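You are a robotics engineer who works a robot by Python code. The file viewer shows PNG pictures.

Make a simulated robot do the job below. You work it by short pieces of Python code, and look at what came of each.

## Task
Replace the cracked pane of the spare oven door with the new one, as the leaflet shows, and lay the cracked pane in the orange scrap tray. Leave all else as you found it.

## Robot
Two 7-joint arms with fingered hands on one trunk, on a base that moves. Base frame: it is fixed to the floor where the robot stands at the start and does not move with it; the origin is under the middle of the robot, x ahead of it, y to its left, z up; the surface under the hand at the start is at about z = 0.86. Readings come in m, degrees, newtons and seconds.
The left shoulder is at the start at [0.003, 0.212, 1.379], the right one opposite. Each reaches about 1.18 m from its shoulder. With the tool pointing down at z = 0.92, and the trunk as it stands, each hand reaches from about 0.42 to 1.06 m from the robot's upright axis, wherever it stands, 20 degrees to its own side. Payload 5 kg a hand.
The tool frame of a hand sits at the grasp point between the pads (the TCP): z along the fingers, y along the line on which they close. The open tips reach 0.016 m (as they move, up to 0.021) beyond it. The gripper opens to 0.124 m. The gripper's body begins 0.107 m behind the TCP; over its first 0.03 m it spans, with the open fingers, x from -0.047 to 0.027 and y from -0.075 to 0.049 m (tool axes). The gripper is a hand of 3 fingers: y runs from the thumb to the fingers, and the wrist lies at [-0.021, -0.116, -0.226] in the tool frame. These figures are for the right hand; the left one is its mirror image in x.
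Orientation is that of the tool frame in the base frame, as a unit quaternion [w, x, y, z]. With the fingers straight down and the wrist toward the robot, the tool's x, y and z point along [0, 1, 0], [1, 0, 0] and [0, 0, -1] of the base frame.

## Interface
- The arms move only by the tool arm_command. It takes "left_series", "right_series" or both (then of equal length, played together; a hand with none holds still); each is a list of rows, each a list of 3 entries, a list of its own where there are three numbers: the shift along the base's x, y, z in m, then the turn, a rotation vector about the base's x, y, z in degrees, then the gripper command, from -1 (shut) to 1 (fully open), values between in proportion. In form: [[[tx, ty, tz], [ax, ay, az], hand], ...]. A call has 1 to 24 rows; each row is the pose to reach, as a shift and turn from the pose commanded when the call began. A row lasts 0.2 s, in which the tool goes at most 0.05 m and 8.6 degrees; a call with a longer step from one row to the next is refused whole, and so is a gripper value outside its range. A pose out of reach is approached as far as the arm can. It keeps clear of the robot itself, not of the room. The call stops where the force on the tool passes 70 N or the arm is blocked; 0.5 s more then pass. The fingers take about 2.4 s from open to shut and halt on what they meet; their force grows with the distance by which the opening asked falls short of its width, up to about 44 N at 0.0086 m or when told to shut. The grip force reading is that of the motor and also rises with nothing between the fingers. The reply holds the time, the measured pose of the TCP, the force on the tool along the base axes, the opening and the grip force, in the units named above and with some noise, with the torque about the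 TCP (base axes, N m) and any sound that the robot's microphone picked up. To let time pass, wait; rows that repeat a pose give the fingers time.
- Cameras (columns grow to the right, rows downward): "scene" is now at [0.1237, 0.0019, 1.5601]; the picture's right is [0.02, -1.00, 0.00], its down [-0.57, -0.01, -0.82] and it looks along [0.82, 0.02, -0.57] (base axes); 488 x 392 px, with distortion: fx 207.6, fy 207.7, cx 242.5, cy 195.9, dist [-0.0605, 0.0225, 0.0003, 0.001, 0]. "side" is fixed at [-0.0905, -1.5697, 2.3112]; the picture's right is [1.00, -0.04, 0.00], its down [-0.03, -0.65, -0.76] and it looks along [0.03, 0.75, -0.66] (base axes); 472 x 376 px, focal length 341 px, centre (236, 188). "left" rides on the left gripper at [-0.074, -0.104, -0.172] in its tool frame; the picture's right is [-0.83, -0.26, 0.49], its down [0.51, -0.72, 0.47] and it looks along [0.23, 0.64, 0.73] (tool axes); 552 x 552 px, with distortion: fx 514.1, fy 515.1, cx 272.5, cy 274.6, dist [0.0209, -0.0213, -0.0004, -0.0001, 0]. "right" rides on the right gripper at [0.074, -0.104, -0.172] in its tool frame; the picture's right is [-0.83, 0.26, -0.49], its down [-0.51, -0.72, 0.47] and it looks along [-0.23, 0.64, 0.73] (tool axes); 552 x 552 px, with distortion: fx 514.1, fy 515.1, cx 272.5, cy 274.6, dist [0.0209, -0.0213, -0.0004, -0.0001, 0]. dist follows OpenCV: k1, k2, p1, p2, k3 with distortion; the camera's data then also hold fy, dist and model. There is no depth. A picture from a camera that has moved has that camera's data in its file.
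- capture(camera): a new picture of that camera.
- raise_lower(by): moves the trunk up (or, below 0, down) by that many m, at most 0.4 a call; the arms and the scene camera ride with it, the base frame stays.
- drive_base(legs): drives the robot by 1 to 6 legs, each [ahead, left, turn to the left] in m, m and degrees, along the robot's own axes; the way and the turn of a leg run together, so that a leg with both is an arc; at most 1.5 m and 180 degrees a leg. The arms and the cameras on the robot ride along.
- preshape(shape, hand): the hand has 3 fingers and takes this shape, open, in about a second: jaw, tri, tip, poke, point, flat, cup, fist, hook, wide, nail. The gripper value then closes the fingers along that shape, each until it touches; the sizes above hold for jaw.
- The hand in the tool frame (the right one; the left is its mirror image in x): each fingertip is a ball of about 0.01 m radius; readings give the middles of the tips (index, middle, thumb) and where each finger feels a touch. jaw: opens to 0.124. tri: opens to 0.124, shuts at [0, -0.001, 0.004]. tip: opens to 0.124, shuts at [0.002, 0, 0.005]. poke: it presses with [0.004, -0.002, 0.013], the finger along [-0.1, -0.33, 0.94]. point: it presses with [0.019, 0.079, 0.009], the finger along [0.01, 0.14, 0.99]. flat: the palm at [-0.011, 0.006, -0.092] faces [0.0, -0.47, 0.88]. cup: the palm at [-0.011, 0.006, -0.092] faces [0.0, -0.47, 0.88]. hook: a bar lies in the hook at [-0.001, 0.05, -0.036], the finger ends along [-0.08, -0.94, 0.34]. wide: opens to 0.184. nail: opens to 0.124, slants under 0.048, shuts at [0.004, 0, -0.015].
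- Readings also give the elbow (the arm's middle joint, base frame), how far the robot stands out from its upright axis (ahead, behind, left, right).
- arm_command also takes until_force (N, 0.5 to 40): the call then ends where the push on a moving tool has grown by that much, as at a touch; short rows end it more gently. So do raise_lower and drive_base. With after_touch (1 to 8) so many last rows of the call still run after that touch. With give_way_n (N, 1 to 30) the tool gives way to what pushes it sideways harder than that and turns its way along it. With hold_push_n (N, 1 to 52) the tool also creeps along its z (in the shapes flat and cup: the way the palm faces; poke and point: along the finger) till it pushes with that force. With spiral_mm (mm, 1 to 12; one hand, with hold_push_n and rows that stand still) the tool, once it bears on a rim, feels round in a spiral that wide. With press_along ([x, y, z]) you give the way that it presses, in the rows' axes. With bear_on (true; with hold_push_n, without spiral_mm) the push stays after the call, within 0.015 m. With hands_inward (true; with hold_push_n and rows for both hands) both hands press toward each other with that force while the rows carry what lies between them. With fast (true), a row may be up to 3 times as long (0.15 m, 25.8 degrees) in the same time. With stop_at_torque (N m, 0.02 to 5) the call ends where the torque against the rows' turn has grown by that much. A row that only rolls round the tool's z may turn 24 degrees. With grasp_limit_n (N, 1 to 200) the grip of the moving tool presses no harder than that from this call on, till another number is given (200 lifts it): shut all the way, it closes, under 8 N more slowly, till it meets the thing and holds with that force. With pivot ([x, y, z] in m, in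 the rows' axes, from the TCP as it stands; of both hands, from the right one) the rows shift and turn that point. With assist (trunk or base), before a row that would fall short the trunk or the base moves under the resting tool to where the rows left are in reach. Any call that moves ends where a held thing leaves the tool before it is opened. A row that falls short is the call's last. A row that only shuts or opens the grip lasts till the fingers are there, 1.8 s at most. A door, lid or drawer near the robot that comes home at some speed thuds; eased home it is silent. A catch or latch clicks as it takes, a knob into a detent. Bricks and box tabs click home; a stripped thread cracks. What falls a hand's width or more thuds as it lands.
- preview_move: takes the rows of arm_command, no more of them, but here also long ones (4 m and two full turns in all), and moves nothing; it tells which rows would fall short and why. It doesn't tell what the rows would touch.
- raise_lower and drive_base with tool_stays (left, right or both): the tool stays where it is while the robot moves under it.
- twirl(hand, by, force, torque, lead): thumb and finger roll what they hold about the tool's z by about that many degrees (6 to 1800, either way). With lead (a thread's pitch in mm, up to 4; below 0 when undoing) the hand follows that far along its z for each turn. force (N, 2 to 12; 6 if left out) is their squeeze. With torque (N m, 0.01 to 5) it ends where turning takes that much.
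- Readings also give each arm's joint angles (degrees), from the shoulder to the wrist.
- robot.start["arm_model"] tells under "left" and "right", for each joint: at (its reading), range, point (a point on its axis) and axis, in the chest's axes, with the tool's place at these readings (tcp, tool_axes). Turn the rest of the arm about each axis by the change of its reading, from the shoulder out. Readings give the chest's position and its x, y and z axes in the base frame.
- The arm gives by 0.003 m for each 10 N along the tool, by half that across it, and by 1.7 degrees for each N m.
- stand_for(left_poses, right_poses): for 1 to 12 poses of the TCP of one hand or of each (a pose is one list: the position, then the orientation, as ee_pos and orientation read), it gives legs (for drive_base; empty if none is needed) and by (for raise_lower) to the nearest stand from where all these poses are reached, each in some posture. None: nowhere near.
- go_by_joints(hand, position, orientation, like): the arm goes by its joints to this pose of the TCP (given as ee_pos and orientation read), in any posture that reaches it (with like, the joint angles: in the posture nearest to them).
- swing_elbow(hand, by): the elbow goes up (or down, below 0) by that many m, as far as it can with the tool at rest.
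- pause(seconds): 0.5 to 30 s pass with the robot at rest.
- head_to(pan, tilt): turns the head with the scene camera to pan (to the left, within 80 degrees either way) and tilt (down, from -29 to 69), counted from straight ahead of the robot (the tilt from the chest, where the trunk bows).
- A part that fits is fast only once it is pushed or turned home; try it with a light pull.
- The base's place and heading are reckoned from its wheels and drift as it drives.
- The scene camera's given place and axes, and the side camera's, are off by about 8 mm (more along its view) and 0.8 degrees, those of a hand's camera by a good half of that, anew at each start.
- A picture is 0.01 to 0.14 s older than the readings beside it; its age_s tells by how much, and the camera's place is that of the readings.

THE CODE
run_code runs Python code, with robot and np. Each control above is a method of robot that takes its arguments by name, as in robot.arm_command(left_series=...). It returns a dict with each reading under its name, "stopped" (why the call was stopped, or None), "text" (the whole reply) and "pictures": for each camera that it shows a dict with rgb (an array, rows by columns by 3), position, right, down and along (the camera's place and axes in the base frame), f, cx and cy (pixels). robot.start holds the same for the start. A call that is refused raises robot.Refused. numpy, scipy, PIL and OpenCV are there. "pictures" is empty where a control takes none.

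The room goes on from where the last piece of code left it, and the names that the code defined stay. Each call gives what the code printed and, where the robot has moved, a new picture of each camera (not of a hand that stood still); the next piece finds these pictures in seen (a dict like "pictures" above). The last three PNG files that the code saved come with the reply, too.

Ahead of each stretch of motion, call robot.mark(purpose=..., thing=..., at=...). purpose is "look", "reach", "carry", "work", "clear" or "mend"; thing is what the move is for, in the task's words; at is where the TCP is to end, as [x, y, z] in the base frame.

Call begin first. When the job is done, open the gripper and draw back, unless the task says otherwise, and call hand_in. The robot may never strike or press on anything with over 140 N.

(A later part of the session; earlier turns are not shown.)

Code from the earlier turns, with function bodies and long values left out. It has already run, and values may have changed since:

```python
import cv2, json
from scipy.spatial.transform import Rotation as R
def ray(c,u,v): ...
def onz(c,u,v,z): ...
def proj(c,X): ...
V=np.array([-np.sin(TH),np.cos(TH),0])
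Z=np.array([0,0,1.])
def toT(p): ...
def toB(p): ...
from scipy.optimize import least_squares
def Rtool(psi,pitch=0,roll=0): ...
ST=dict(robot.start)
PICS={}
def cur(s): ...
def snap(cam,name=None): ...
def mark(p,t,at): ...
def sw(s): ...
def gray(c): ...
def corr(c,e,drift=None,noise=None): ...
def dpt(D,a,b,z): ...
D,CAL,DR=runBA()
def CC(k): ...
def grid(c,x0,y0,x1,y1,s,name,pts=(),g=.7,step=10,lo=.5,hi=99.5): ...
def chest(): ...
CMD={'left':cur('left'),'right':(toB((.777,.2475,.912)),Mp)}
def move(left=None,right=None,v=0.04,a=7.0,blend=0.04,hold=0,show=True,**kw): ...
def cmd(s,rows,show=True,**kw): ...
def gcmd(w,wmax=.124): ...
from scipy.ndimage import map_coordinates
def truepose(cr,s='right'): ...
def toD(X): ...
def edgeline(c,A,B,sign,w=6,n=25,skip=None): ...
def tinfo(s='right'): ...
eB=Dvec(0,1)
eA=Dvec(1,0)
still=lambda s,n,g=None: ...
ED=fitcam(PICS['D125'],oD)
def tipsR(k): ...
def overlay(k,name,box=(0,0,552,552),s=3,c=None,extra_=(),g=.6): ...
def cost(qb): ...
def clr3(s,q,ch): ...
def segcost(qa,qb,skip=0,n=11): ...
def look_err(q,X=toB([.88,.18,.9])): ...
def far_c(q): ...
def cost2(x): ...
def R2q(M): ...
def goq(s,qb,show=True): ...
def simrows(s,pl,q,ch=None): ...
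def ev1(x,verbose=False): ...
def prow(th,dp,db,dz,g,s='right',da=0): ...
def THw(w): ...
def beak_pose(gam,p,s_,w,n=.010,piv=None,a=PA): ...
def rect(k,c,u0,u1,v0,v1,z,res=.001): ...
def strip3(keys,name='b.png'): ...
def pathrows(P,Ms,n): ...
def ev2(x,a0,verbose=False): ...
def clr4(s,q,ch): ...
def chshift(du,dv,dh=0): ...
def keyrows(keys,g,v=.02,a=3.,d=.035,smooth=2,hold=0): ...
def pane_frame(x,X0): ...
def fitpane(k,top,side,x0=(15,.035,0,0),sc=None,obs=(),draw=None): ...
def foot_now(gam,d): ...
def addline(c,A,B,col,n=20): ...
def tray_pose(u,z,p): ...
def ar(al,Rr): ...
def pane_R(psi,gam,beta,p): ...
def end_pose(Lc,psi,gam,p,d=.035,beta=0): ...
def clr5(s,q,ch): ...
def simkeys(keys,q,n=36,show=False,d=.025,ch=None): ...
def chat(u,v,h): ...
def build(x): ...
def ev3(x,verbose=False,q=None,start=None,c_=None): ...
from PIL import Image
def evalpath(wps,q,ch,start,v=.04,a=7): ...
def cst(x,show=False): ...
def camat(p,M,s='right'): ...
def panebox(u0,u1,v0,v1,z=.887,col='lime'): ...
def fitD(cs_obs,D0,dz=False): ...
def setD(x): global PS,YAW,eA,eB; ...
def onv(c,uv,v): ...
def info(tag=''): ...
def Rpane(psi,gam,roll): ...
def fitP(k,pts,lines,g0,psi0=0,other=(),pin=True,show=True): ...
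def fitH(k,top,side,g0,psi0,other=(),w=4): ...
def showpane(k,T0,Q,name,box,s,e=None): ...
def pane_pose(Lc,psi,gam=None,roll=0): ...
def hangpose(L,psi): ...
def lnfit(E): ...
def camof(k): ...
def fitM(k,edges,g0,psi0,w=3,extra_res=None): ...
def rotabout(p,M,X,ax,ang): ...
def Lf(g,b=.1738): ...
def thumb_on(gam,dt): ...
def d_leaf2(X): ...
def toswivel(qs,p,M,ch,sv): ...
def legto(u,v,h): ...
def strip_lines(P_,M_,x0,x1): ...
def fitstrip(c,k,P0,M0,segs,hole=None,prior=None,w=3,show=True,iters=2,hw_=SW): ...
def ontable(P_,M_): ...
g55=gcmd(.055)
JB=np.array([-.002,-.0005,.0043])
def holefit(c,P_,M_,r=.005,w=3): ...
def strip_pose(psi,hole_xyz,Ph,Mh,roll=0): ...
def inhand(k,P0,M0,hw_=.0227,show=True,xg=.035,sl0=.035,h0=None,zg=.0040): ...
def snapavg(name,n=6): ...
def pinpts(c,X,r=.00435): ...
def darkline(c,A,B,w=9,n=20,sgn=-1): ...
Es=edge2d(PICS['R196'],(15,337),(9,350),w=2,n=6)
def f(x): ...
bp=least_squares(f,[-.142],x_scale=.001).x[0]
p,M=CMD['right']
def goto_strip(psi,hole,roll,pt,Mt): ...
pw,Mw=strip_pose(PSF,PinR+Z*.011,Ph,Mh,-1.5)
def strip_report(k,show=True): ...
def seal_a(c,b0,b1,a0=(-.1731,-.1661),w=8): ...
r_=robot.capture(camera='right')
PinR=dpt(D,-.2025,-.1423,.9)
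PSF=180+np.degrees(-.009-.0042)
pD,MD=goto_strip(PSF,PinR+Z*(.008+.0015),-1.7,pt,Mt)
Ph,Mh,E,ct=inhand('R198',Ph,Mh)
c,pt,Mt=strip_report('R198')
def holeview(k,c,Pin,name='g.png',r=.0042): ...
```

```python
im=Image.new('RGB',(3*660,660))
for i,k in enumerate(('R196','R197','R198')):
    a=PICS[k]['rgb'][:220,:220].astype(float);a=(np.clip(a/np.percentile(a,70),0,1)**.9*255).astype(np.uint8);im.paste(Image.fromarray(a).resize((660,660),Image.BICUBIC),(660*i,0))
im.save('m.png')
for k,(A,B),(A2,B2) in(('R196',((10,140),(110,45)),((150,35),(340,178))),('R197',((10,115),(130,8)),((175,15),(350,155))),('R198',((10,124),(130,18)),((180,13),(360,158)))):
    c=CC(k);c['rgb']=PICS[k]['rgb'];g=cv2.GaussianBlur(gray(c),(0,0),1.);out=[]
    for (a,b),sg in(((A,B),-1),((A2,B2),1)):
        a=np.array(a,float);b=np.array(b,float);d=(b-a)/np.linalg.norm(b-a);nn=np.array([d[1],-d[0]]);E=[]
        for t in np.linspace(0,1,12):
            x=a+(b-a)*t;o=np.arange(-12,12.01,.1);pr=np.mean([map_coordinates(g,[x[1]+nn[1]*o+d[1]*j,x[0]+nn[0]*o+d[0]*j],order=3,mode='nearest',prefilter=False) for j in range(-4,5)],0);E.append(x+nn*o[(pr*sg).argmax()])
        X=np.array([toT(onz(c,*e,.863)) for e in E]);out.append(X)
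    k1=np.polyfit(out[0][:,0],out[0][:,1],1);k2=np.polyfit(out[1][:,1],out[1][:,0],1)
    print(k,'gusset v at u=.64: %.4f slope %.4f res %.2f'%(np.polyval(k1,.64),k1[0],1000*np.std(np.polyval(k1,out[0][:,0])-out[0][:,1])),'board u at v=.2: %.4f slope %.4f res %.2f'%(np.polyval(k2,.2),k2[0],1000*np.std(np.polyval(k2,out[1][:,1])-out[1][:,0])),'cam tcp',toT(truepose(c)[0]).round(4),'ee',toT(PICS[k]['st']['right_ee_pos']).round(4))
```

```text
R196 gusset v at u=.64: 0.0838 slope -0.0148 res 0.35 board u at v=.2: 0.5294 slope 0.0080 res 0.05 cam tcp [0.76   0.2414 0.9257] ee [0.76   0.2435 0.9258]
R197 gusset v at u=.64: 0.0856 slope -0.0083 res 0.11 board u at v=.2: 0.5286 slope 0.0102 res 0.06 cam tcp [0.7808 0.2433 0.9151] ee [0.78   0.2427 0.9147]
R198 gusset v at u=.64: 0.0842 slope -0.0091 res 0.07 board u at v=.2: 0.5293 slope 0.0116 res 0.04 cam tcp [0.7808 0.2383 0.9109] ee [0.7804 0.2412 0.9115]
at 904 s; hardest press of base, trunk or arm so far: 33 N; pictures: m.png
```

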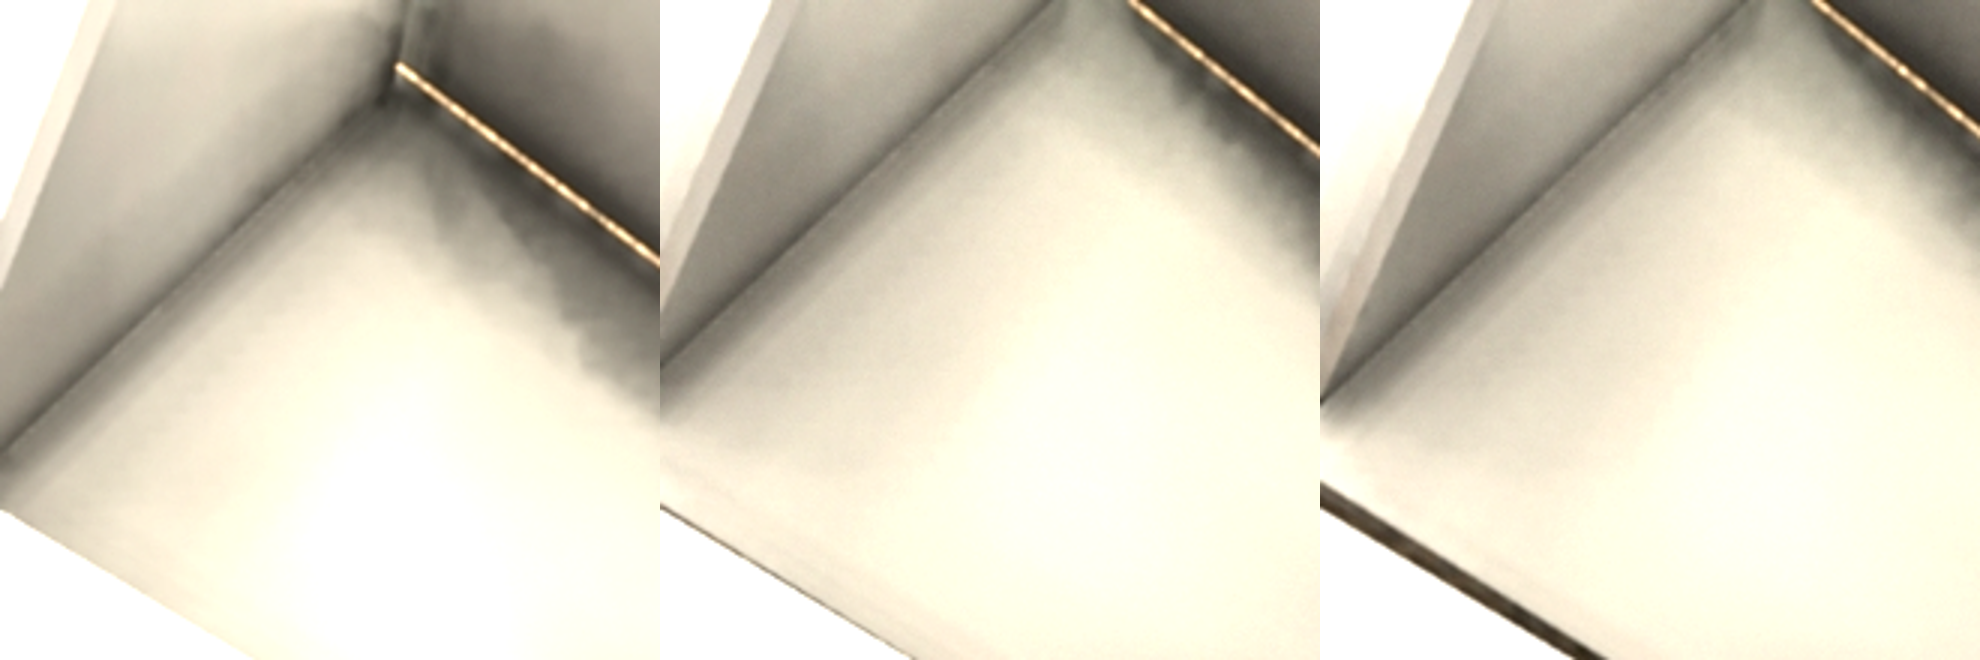

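```python
r=cmd('right',[[eB*.0027*f+Z*.0003,[0,0,0],-1] for f in(.5,1,1,1)]);snap('right','R199')
def gusset(k,A=(10,124),B=(130,18)):
    c=CC(k);c['rgb']=PICS[k]['rgb'];g=cv2.GaussianBlur(gray(c),(0,0),1.);a=np.array(A,float);b=np.array(B,float);d=(b-a)/np.linalg.norm(b-a);nn=np.array([d[1],-d[0]]);E=[]
    for t in np.linspace(0,1,12):
        x=a+(b-a)*t;o=np.arange(-14,14.01,.1);pr=np.mean([map_coordinates(g,[x[1]+nn[1]*o+d[1]*j,x[0]+nn[0]*o+d[0]*j],order=3,mode='nearest',prefilter=False) for j in range(-4,5)],0);E.append(x+nn*o[pr.argmin()])
    X=np.array([toT(onz(c,*e,.863)) for e in E]);k1=np.polyfit(X[:,0],X[:,1],1);print('  gusset v %.4f (ref .0838) res %.2f'%(np.polyval(k1,.64),1000*np.std(np.polyval(k1,X[:,0])-X[:,1])));return np.polyval(k1,.64)-.0838
Ph,Mh,E,ct=inhand('R199',Ph,Mh);c,pt,Mt=strip_report('R199');seal_a(c,-.125,-.06);dv=gusset('R199');holeview('R199',c,PinR+V*dv)
```

```text
t 905.0 stopped: None {}
  right T [0.7818 0.2441 0.9109] F [-0.3 -0.8 -1.6] w 0.0389 gf 20.0 q [90.1, 24.5, -110.6, 79.4, 129.0, -74.1, -116.2] elb [ 0.789 -0.144  1.317]
  extra {'left_mean force': [-0.47, -0.2, -0.33], 'right_mean force': [-0.71, -0.46, -1.38], 'right_touch': [[0.0078, 0.0202, 0.005], [-0.0158, 0.0221, 0.0036], [0.001, -0.0228, 0.0042]], 'hardest press of base, trunk or arm so far': '33 N'}
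R199 hole px [ 51.4 254.7] -0.62 0.12 hole in tool [103.89   1.59  -6.5 ] far hole [-175.54    5.52   11.04] rotvec [ 1.56  3.58 -0.85]
R199 reading - command [-0.     -0.0024 -0.0004] [-0.26  0.15  0.11] ee [ 0.0001 -0.0008 -0.0009] 
  hole [-0.2018 -0.1412  0.9094] far [-0.2018  0.1388  0.9152]
  line a at b0 -0.1737 slope 0.0057 res 0.06 mm
  line a at b0 -0.1667 slope 0.0059 res 0.05 mm
  gusset v 0.0847 (ref .0838) res 0.12
at 905 s; hardest press of base, trunk or arm so far: 33 N; pictures: scene, side, g.png
```

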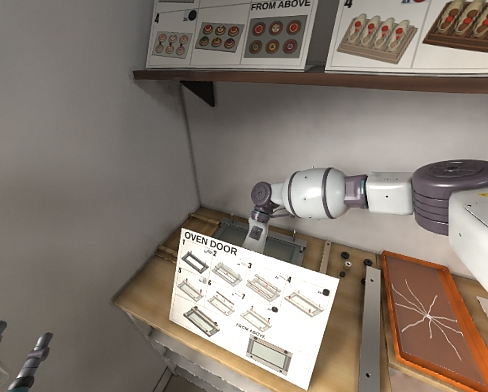

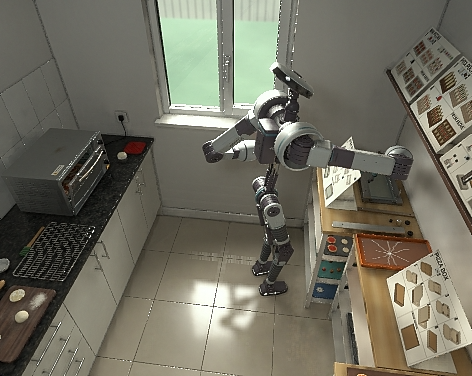

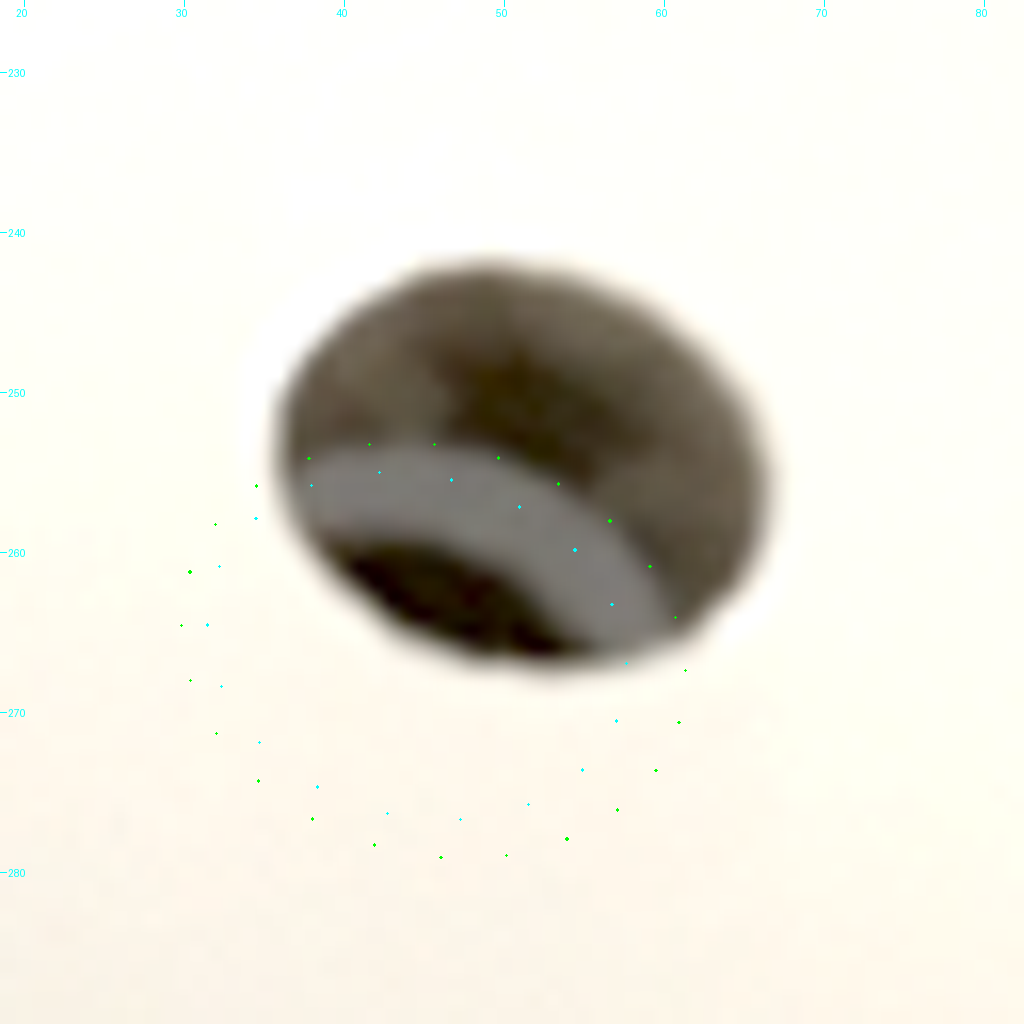

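```python
mark('carry','front strip',CMD['right'][0]-Z*.005)
r=cmd('right',[[-Z*z_,[0,0,0],-1] for z_ in(.0012,.0024,.0036,.005,.005,.005)],until_force=3);snap('right','R200');tinfo()
Ph,Mh,E,ct=inhand('R200',Ph,Mh);c,pt,Mt=strip_report('R200');seal_a(c,-.125,-.06);dv=gusset('R200',(10,120),(130,14));holeview('R200',c,PinR+V*dv)
```

```text
t 906.4 stopped: None {}
  right T [0.7813 0.2436 0.9075] F [ 0.1 -1.  -0.6] w 0.0389 gf 19.9 q [89.7, 24.4, -110.5, 79.1, 128.7, -74.0, -116.4] elb [ 0.788 -0.143  1.315]
  extra {'left_mean force': [-0.24, 0.08, 0.1], 'right_mean force': [0.01, -0.12, -1.51], 'right_touch': [[0.008, 0.0212, 0.0055], [-0.0161, 0.0217, 0.0038], [0.0012, -0.0228, 0.0037]], 'hardest press of base, trunk or arm so far': '33 N'}
  tips [[7.6, 27.7, 4.3], [-16.3, 29.0, 4.6], [0.4, -30.7, 3.2]] touch rel [[0.4, -6.5, 1.2], [0.2, -7.3, -0.8], [0.8, 7.9, 0.5]] torque [-0.01  0.02  0.03]
R200 hole px [ 51.4 254.7] -0.6 0.15 hole in tool [103.95   1.78  -6.17] far hole [-175.55    4.9    10.37] rotvec [ 1.48  3.38 -0.68]
R200 reading - command [-0.0019 -0.0031 -0.0002] [-0.27  0.14  0.1 ] ee [-0.0004 -0.0013  0.0007] 
  hole [-0.2038 -0.142   0.9043] far [-0.203  0.138  0.911]
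  line a at b0 -0.1752 slope 0.0054 res 0.05 mm
  line a at b0 -0.1682 slope 0.0058 res 0.06 mm
  gusset v 0.0837 (ref .0838) res 0.07
at 906 s; hardest press of base, trunk or arm so far: 33 N; pictures: scene, right, side, g.png
```

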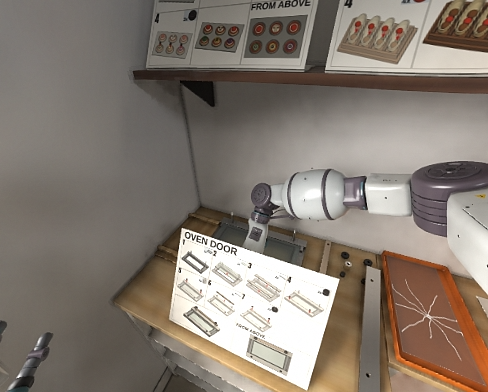

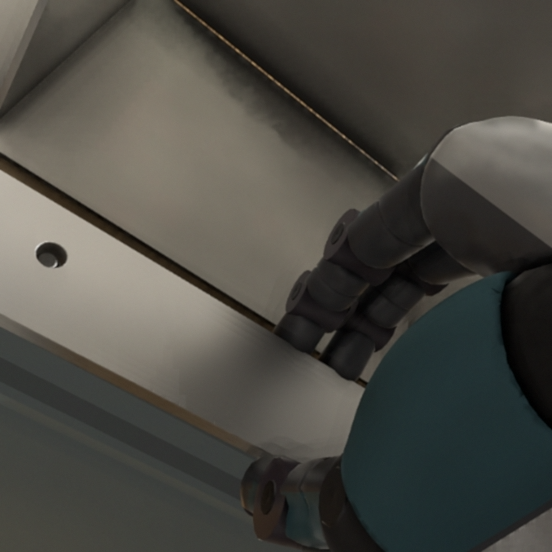

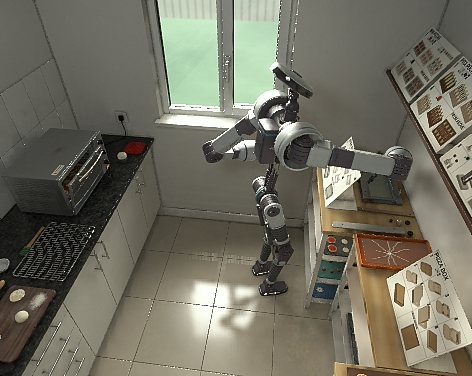

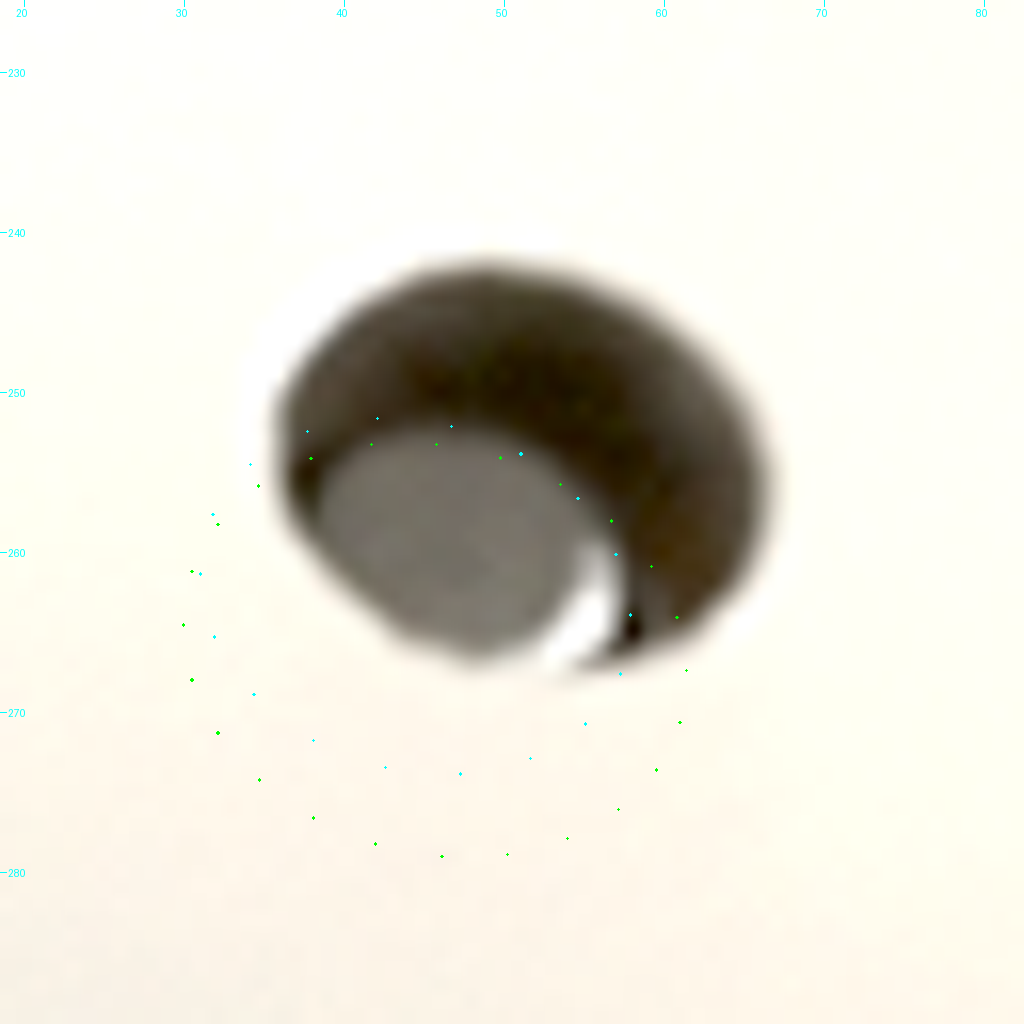

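```python
p,M=CMD['right'];H=p+M@(Ph+Mh@[.14,.0035,.004]);ax=eA
def rowabout(H,rv,d,g):
    p,M=CMD['right'];Rm=R.from_rotvec(rv,degrees=True).as_matrix();return [H+Rm@(p-H)-p+d,rv,g]
print(R.from_rotvec(-eA*1.4,degrees=True).apply(eB*.28)[2])
rows=[rowabout(H,(-eA*1.5*f-Z*.1*min(1,3*f)),-Z*.003*f,-1) for f in(.15,.3,.45,.6,.8,1,1,1)]
mark('carry','front strip',p+rows[-1][0])
r=cmd('right',rows,until_force=4);snap('right','R201');tinfo()
Ph,Mh,E,ct=inhand('R201',Ph,Mh);c,pt,Mt=strip_report('R201');seal_a(c,-.125,-.06);holeview('R201',c,PinR)
```

```text
-0.006841009882742885
t 908.4 stopped: None {}
  right T [0.7815 0.2421 0.9012] F [-1.1  0.2 -0.6] w 0.0386 gf 20.2 q [89.5, 23.7, -110.9, 78.4, 128.2, -74.2, -115.7] elb [ 0.789 -0.14   1.31 ]
  extra {'left_mean force': [-0.07, 0.31, 0.51], 'right_mean force': [-0.98, 0.45, -0.95], 'right_touch': [[0.0072, 0.0211, 0.0055], [-0.016, 0.021, 0.0041], [0.0015, -0.0243, 0.0035]], 'hardest press of base, trunk or arm so far': '33 N'}
  tips [[7.6, 27.7, 4.3], [-16.3, 29.0, 4.6], [-0.1, -31.2, 4.1]] touch rel [[-0.4, -6.6, 1.2], [0.3, -8.0, -0.5], [1.6, 6.9, -0.6]] torque [-0.07 -0.02 -0.04]
R201 hole px [ 50.1 258. ] -0.39 0.28 hole in tool [103.75   0.77  -5.36] far hole [-175.87    5.35    8.45] rotvec [ 1.59  2.81 -0.98]
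R201 reading - command [-0.0004 -0.0028  0.0009] [ 0.18 -0.32  0.05] ee [-0.0004 -0.0029  0.0001] 
  hole [-0.2014 -0.1413  0.9006] far [-0.2013  0.1387  0.9053]
  line a at b0 -0.1745 slope 0.0068 res 0.05 mm
  line a at b0 -0.1674 slope 0.0060 res 0.04 mm
at 908 s; hardest press of base, trunk or arm so far: 33 N; pictures: scene, right, side, g.png
```

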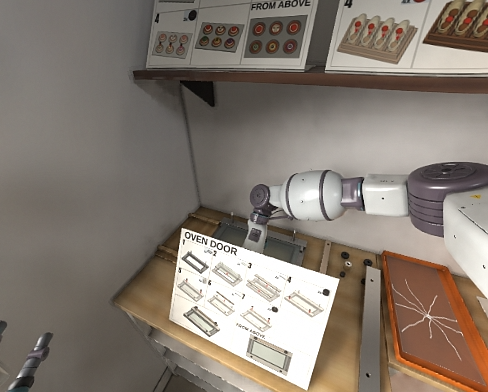

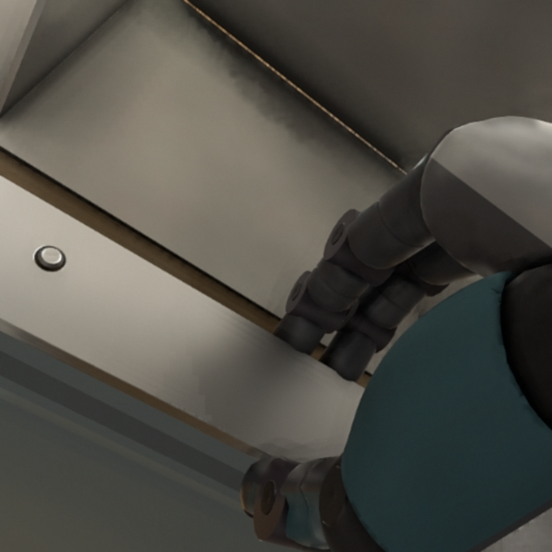

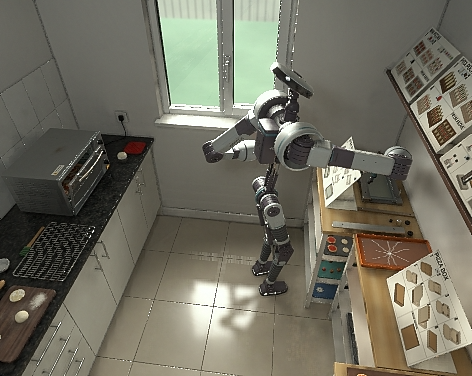

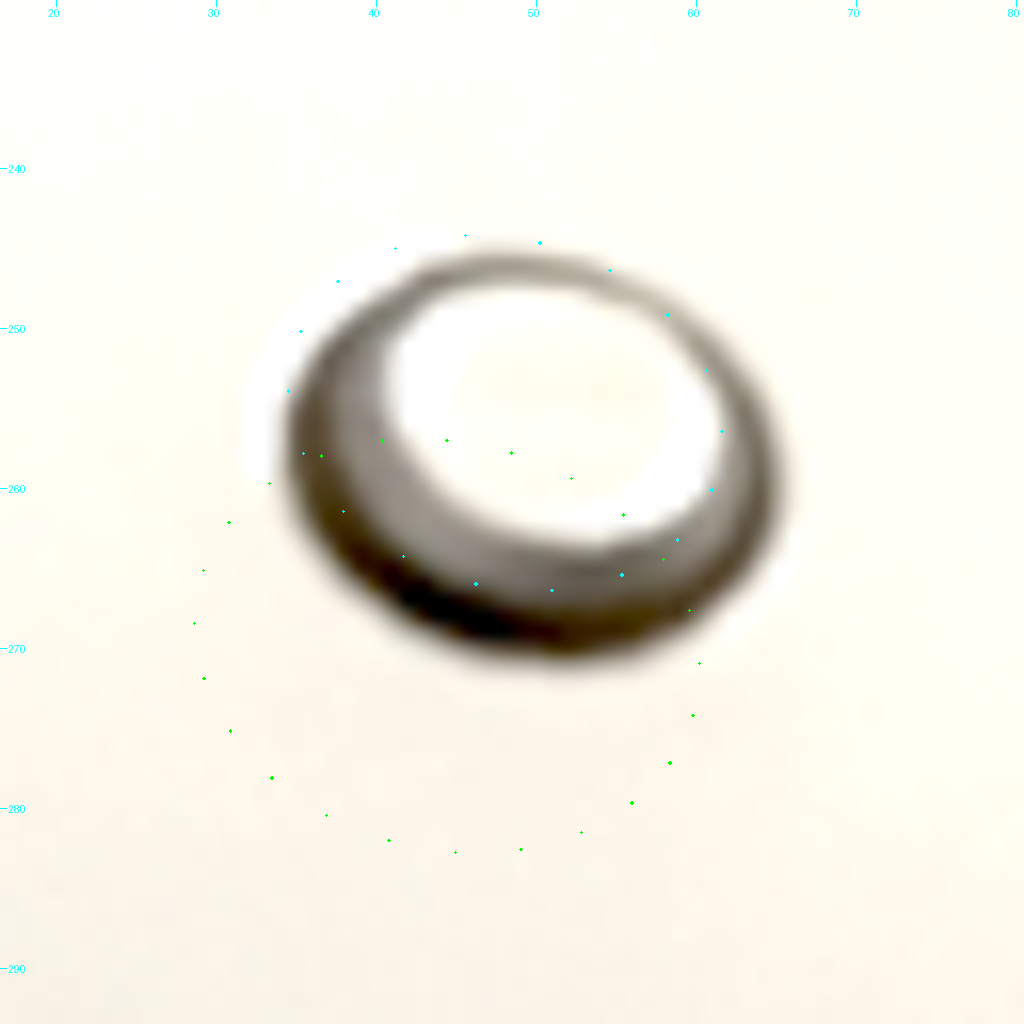

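```python
p,M=CMD['right'];H=p+M@(Ph+Mh@[.14,.0035,.004])
rows=[rowabout(H,(-eA*1.0*f),-Z*.0005*f,-1) for f in(.3,.6,1,1,1,1)]
r=cmd('right',rows,until_force=5);snap('right','R202');snap('side','D202');tinfo()
Ph,Mh,E,ct=inhand('R202',Ph,Mh);c,pt,Mt=strip_report('R202');seal_a(c,-.125,-.06);holeview('R202',c,PinR)
overlay('D202','g2.png',(340,145,410,210),16,c=corr(PICS['D202'],ED))
```

```text
t 909.7 stopped: stopped in row 4 (right hand): the force on the tool changed by as much as was asked; the commanded pose now lies on the row's line, as far along as the tool got {}
  right T [0.7814 0.242  0.9011] F [-1.2 -0.5 -0.1] w 0.0386 gf 19.4 q [89.5, 23.4, -110.9, 78.0, 128.2, -74.7, -115.3] elb [ 0.786 -0.137  1.31 ]
  extra {'right_touch': [[0.0078, 0.021, 0.0056], [-0.0166, 0.0211, 0.004], [0.001, -0.025, 0.0051]], 'hardest press of base, trunk or arm so far': '33 N'}
  tips [[7.6, 27.7, 4.3], [-16.3, 29.0, 4.6], [-0.1, -31.2, 4.1]] touch rel [[0.2, -6.7, 1.3], [-0.3, -7.9, -0.6], [1.1, 6.2, 1.0]] torque [-0.02 -0.02 -0.07]
R202 hole px [ 49.  260.4] -0.36 0.25 hole in tool [103.79   0.55  -4.09] far hole [-175.97    5.66    6.31] rotvec [ 1.57  2.11 -1.07]
R202 reading - command [-0.0006  0.0002 -0.0004] [0.   0.12 0.19] ee [0. 0. 0.] 
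  hole [-0.202  -0.1412  0.8993] far [-0.2023  0.1387  0.9037]
  line a at b0 -0.1746 slope 0.0053 res 0.04 mm
  line a at b0 -0.1676 slope 0.0044 res 0.05 mm
at 910 s; hardest press of base, trunk or arm so far: 33 N; pictures: scene, side, g.png, g2.png
```

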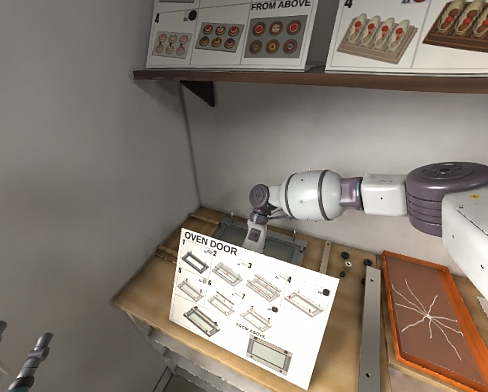

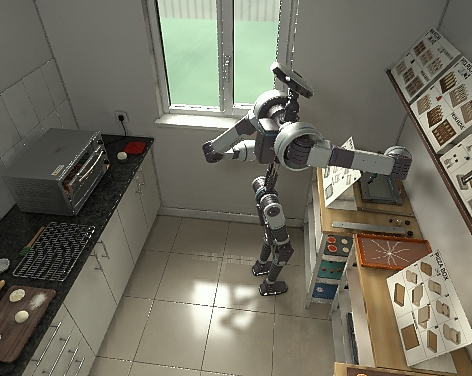

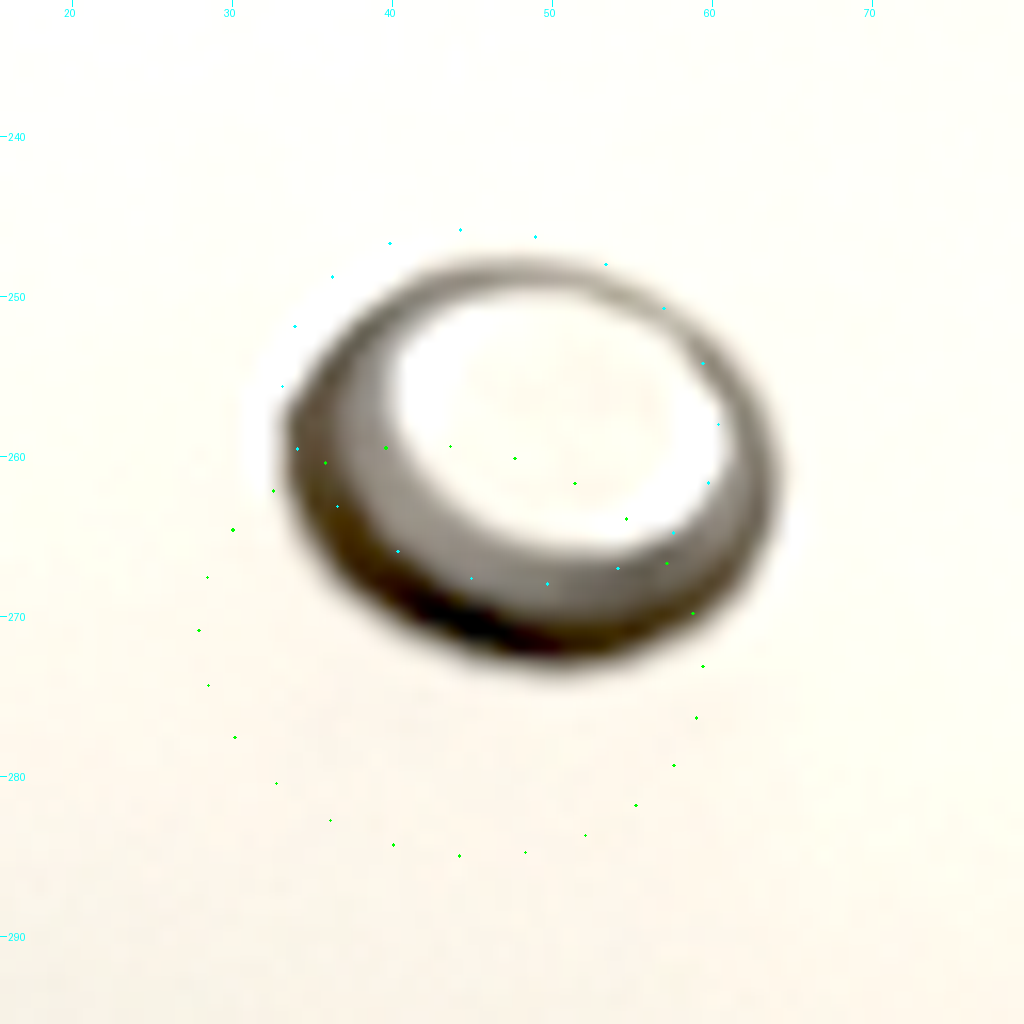

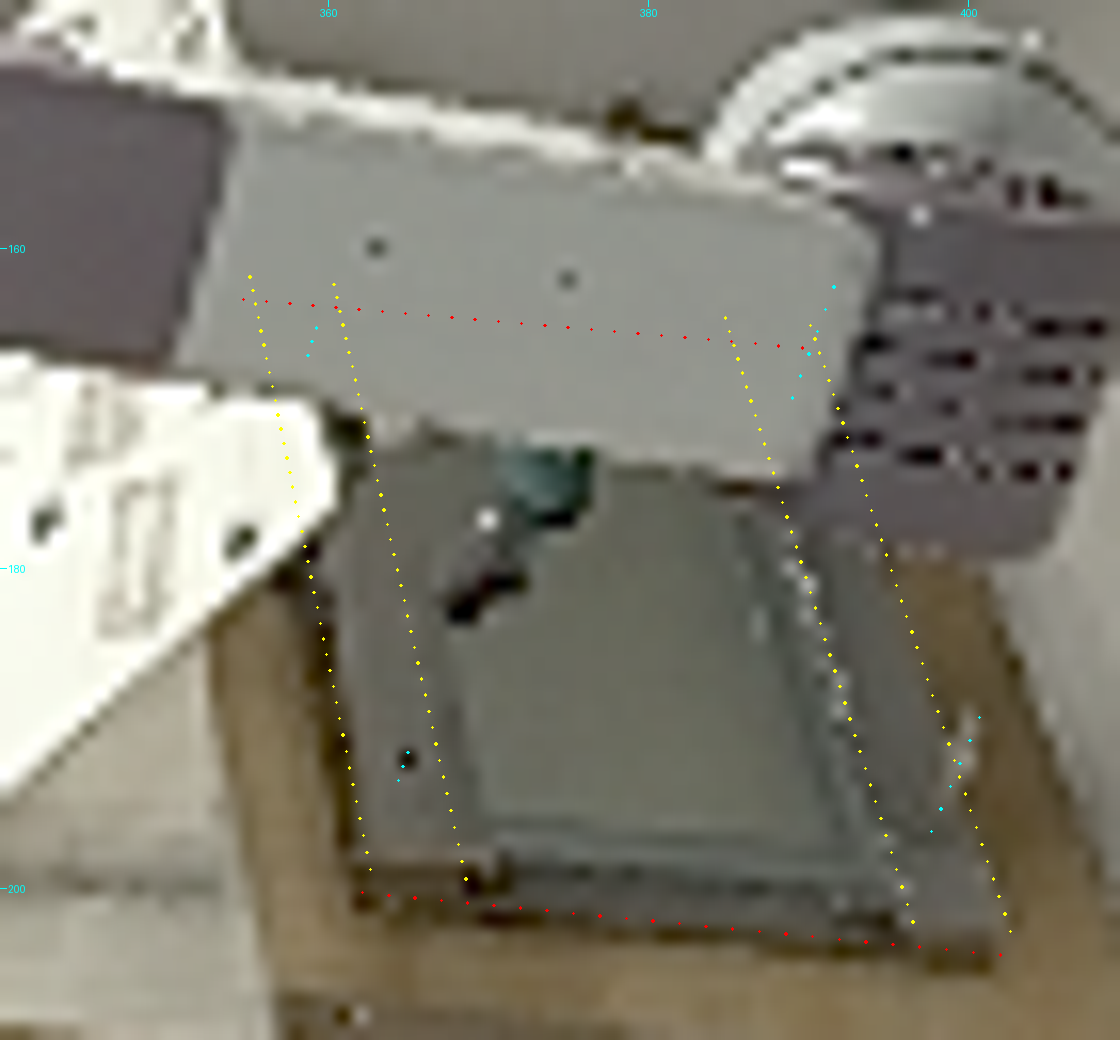

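```python
p,M=CMD['right'];H=p+M@(Ph+Mh@[.14,.0035,.004])
rows=[rowabout(H,Z*.55*f,-Z*.0005*f,-1) for f in(.25,.5,.75,1,1,1)]
r=cmd('right',rows);snap('right','R203');tinfo()
Ph,Mh,E,ct=inhand('R203',Ph,Mh);c,pt,Mt=strip_report('R203');seal_a(c,-.125,-.06)
```

```text
t 910.9 stopped: None {}
  right T [0.7813 0.2419 0.9012] F [-0.5  0.   0. ] w 0.0388 gf 20.4 q [89.4, 23.3, -110.8, 78.0, 128.1, -75.0, -115.4] elb [ 0.787 -0.136  1.308]
  extra {'left_mean force': [-0.55, 0.11, -0.01], 'right_mean force': [-0.3, 0.43, -0.19], 'right_touch': [[0.0086, 0.0213, 0.0056], [-0.0157, 0.0209, 0.0037], [-0.0002, -0.0235, 0.0046]], 'hardest press of base, trunk or arm so far': '33 N'}
  tips [[7.6, 27.7, 4.3], [-16.3, 29.0, 4.6], [-0.1, -31.2, 4.1]] touch rel [[1.0, -6.4, 1.3], [0.6, -8.1, -0.9], [-0.1, 7.7, 0.5]] torque [-0.01 -0.01 -0.05]
R203 hole px [ 51.6 255.2] -0.71 0.11 hole in tool [103.64   1.1   -7.03] far hole [-175.73    4.78   11.36] rotvec [ 1.43  3.76 -0.8 ]
R203 reading - command [0.0002 0.0006 0.0015] [-0.01  0.18 -0.  ] ee [ 0.0009 -0.      0.0006] 
  hole [-0.202  -0.1408  0.9038] far [-0.2029  0.1392  0.9001]
  line a at b0 -0.1752 slope 0.0060 res 0.06 mm
  line a at b0 -0.1681 slope 0.0055 res 0.06 mm
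at 911 s; hardest press of base, trunk or arm so far: 33 N; pictures: scene, side
```

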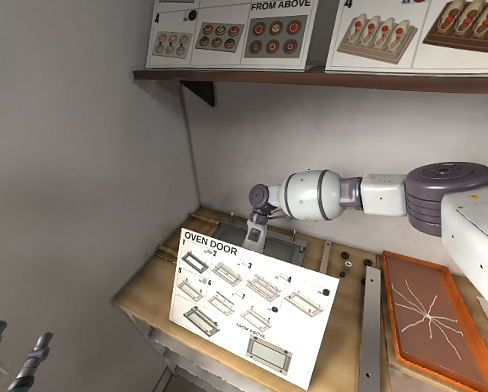

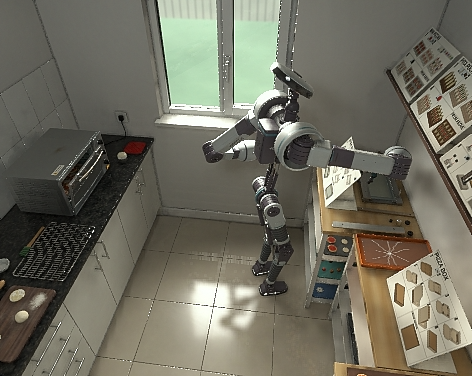

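```python
mark('clear','front strip',CMD['right'][0]+Z*.05)
r=cmd('right',still('right',2,gcmd(.054)));print({k:v for k,v in r.items() if 'heard' in k});snap('right','R204')
p,M=CMD['right'];r=move(right=[(p+Z*.015,M,g55),(toB([.80,.22,.965]),Rtool(172,-2,0),g55)],v=.025,a=5,blend=.012);snap('right','R205');snap('side','D205')
overlay('D205','g2.png',(340,145,410,210),16,c=corr(PICS['D205'],ED))
```

```text
t 912.5 stopped: None {}
  right T [0.7804 0.2423 0.9017] F [0.  0.4 0.1] w 0.0539 gf 0.1 q [89.4, 23.4, -110.8, 78.1, 128.0, -75.0, -115.5] elb [ 0.787 -0.136  1.308]
  extra {'left_mean force': [-0.02, -0.16, 0.02], 'right_mean force': [-0.1, -0.05, -0.05], 'hardest press of base, trunk or arm so far': '33 N'}
{}
t 913.8 stopped: None {}
  right T [0.8007 0.2211 0.9664] F [ 0.3 -0.2  0. ] w 0.0545 gf 0.1 q [94.4, 27.1, -110.3, 81.2, 131.1, -76.9, -108.1] elb [ 0.794 -0.168  1.35 ]
  extra {'hardest press of base, trunk or arm so far': '33 N'}
at 914 s; hardest press of base, trunk or arm so far: 33 N; pictures: scene, right, side, g2.png
```

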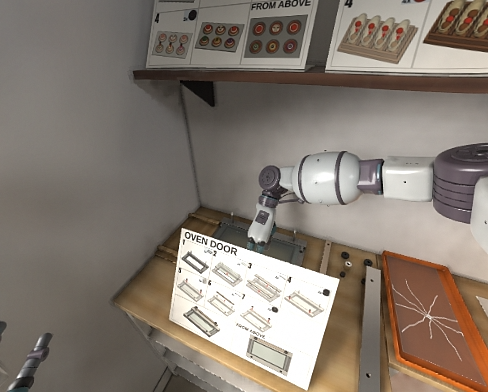

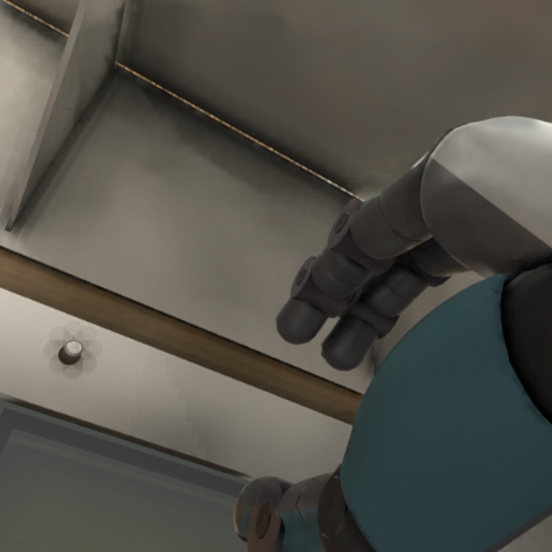

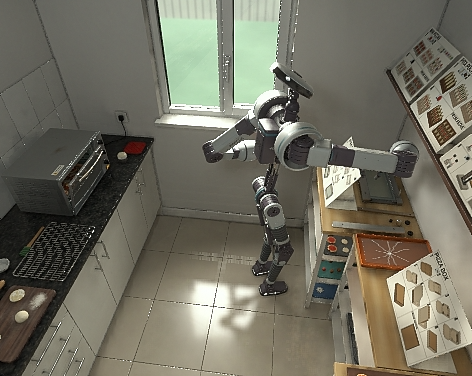

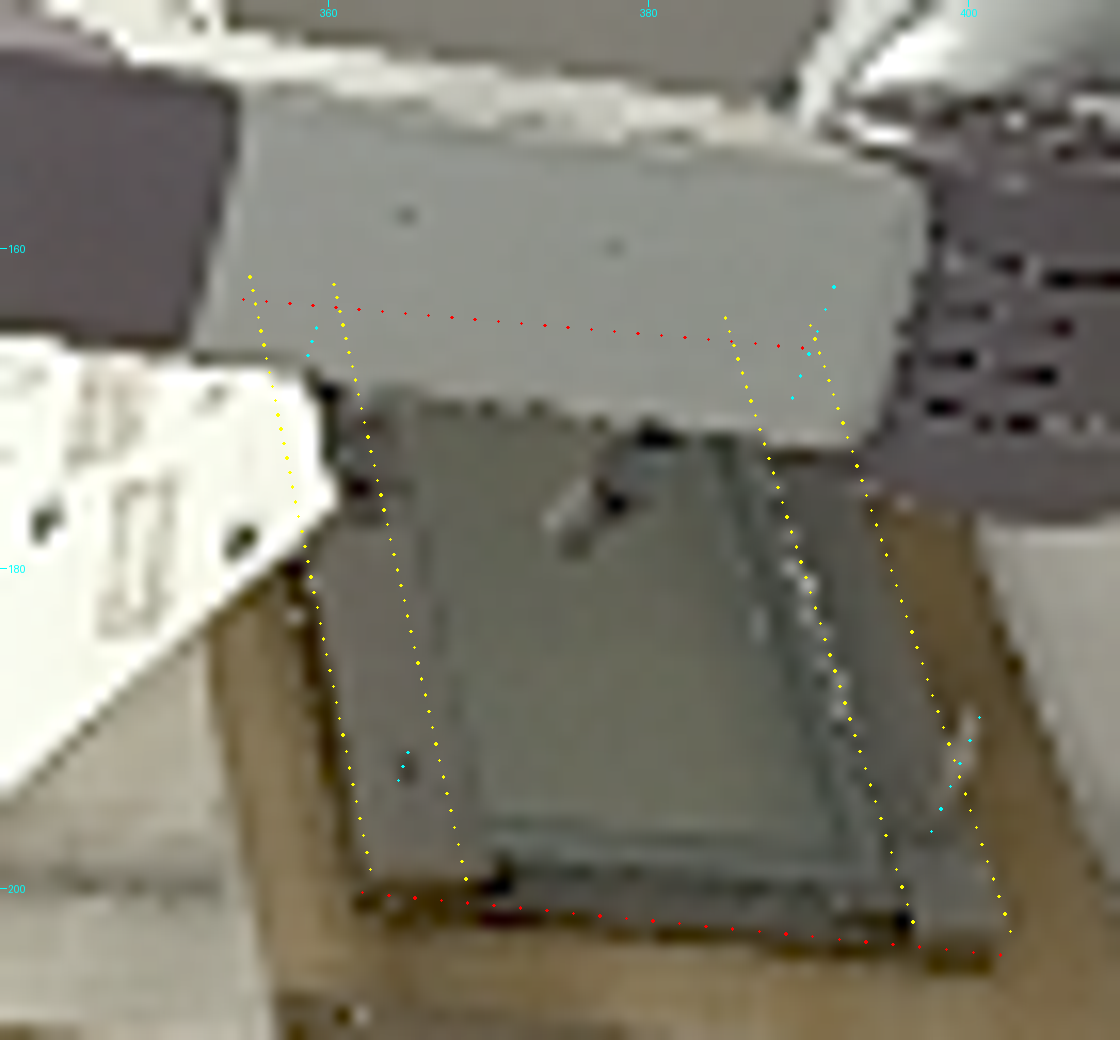

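```python
Mr_=Rtool(86,-2,-3.95);Xg=toB([.7245,-.1447,.8754]);pr_=Xg-Mr_@JB
Wa=[(toB([.80,.06,.975]),Rtool(112,-4,0),g55)];Wb=[(pr_+toB([0,-.004,.028]),Mr_,g55)]
q0=np.array(ST['right_joint angles'],float);ch=chest();e=evalpath(Wa+Wb+[(pr_,Mr_,g55)],q0,ch,CMD['right']);print(e)
mark('reach','rear strip',pr_)
r=move(right=Wa,v=.04,a=7);snap('right','R206')
if not r['stopped']: r=move(right=Wb,v=.04,a=7,hold=1);snap('right','R207');c=CC('R207');print(sw('right'))
overlay('R206','g.png',(0,0,400,420),4)
grid(PICS['R207'],0,140,380,520,4,'g2.png',[tuple(x)+('lime',) for A,B in strip_lines(toB([.7575,-.147,.8815]),Rtool(86,0,-3.95),-.08,.16) for x in proj(c,np.linspace(A,B,30))],step=20)
```

```text
(16, {'leaf': (0.057, 'finger'), 'shelf': (0.053, 'upper'), 'table': (0.051, 'palm'), 'self': (0.042, 'cam')}, 11, [102, 88, -136, 123, 94, -21, -46], 115)
t 916.3 stopped: None {}
  right T [0.8019 0.06   0.9753] F [-0.2 -0.4  0.3] w 0.0545 gf 0.0 q [100.3, 59.5, -118.5, 108.6, 124.6, -39.5, -66.5] elb [ 0.716 -0.424  1.377]
  extra {'hardest press of base, trunk or arm so far': '33 N'}
t 918.2 stopped: None {}
  right T [ 0.7244 -0.1493  0.9081] F [ 0.2  0.2 -0.2] w 0.0545 gf 0.1 q [94.8, 90.7, -125.0, 124.6, 96.0, -25.5, -47.8] elb [ 0.512 -0.593  1.359]
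  extra {'hardest press of base, trunk or arm so far': '33 N'}
111.3
at 918 s; hardest press of base, trunk or arm so far: 33 N; pictures: scene, right, side, g.png, g2.png
```

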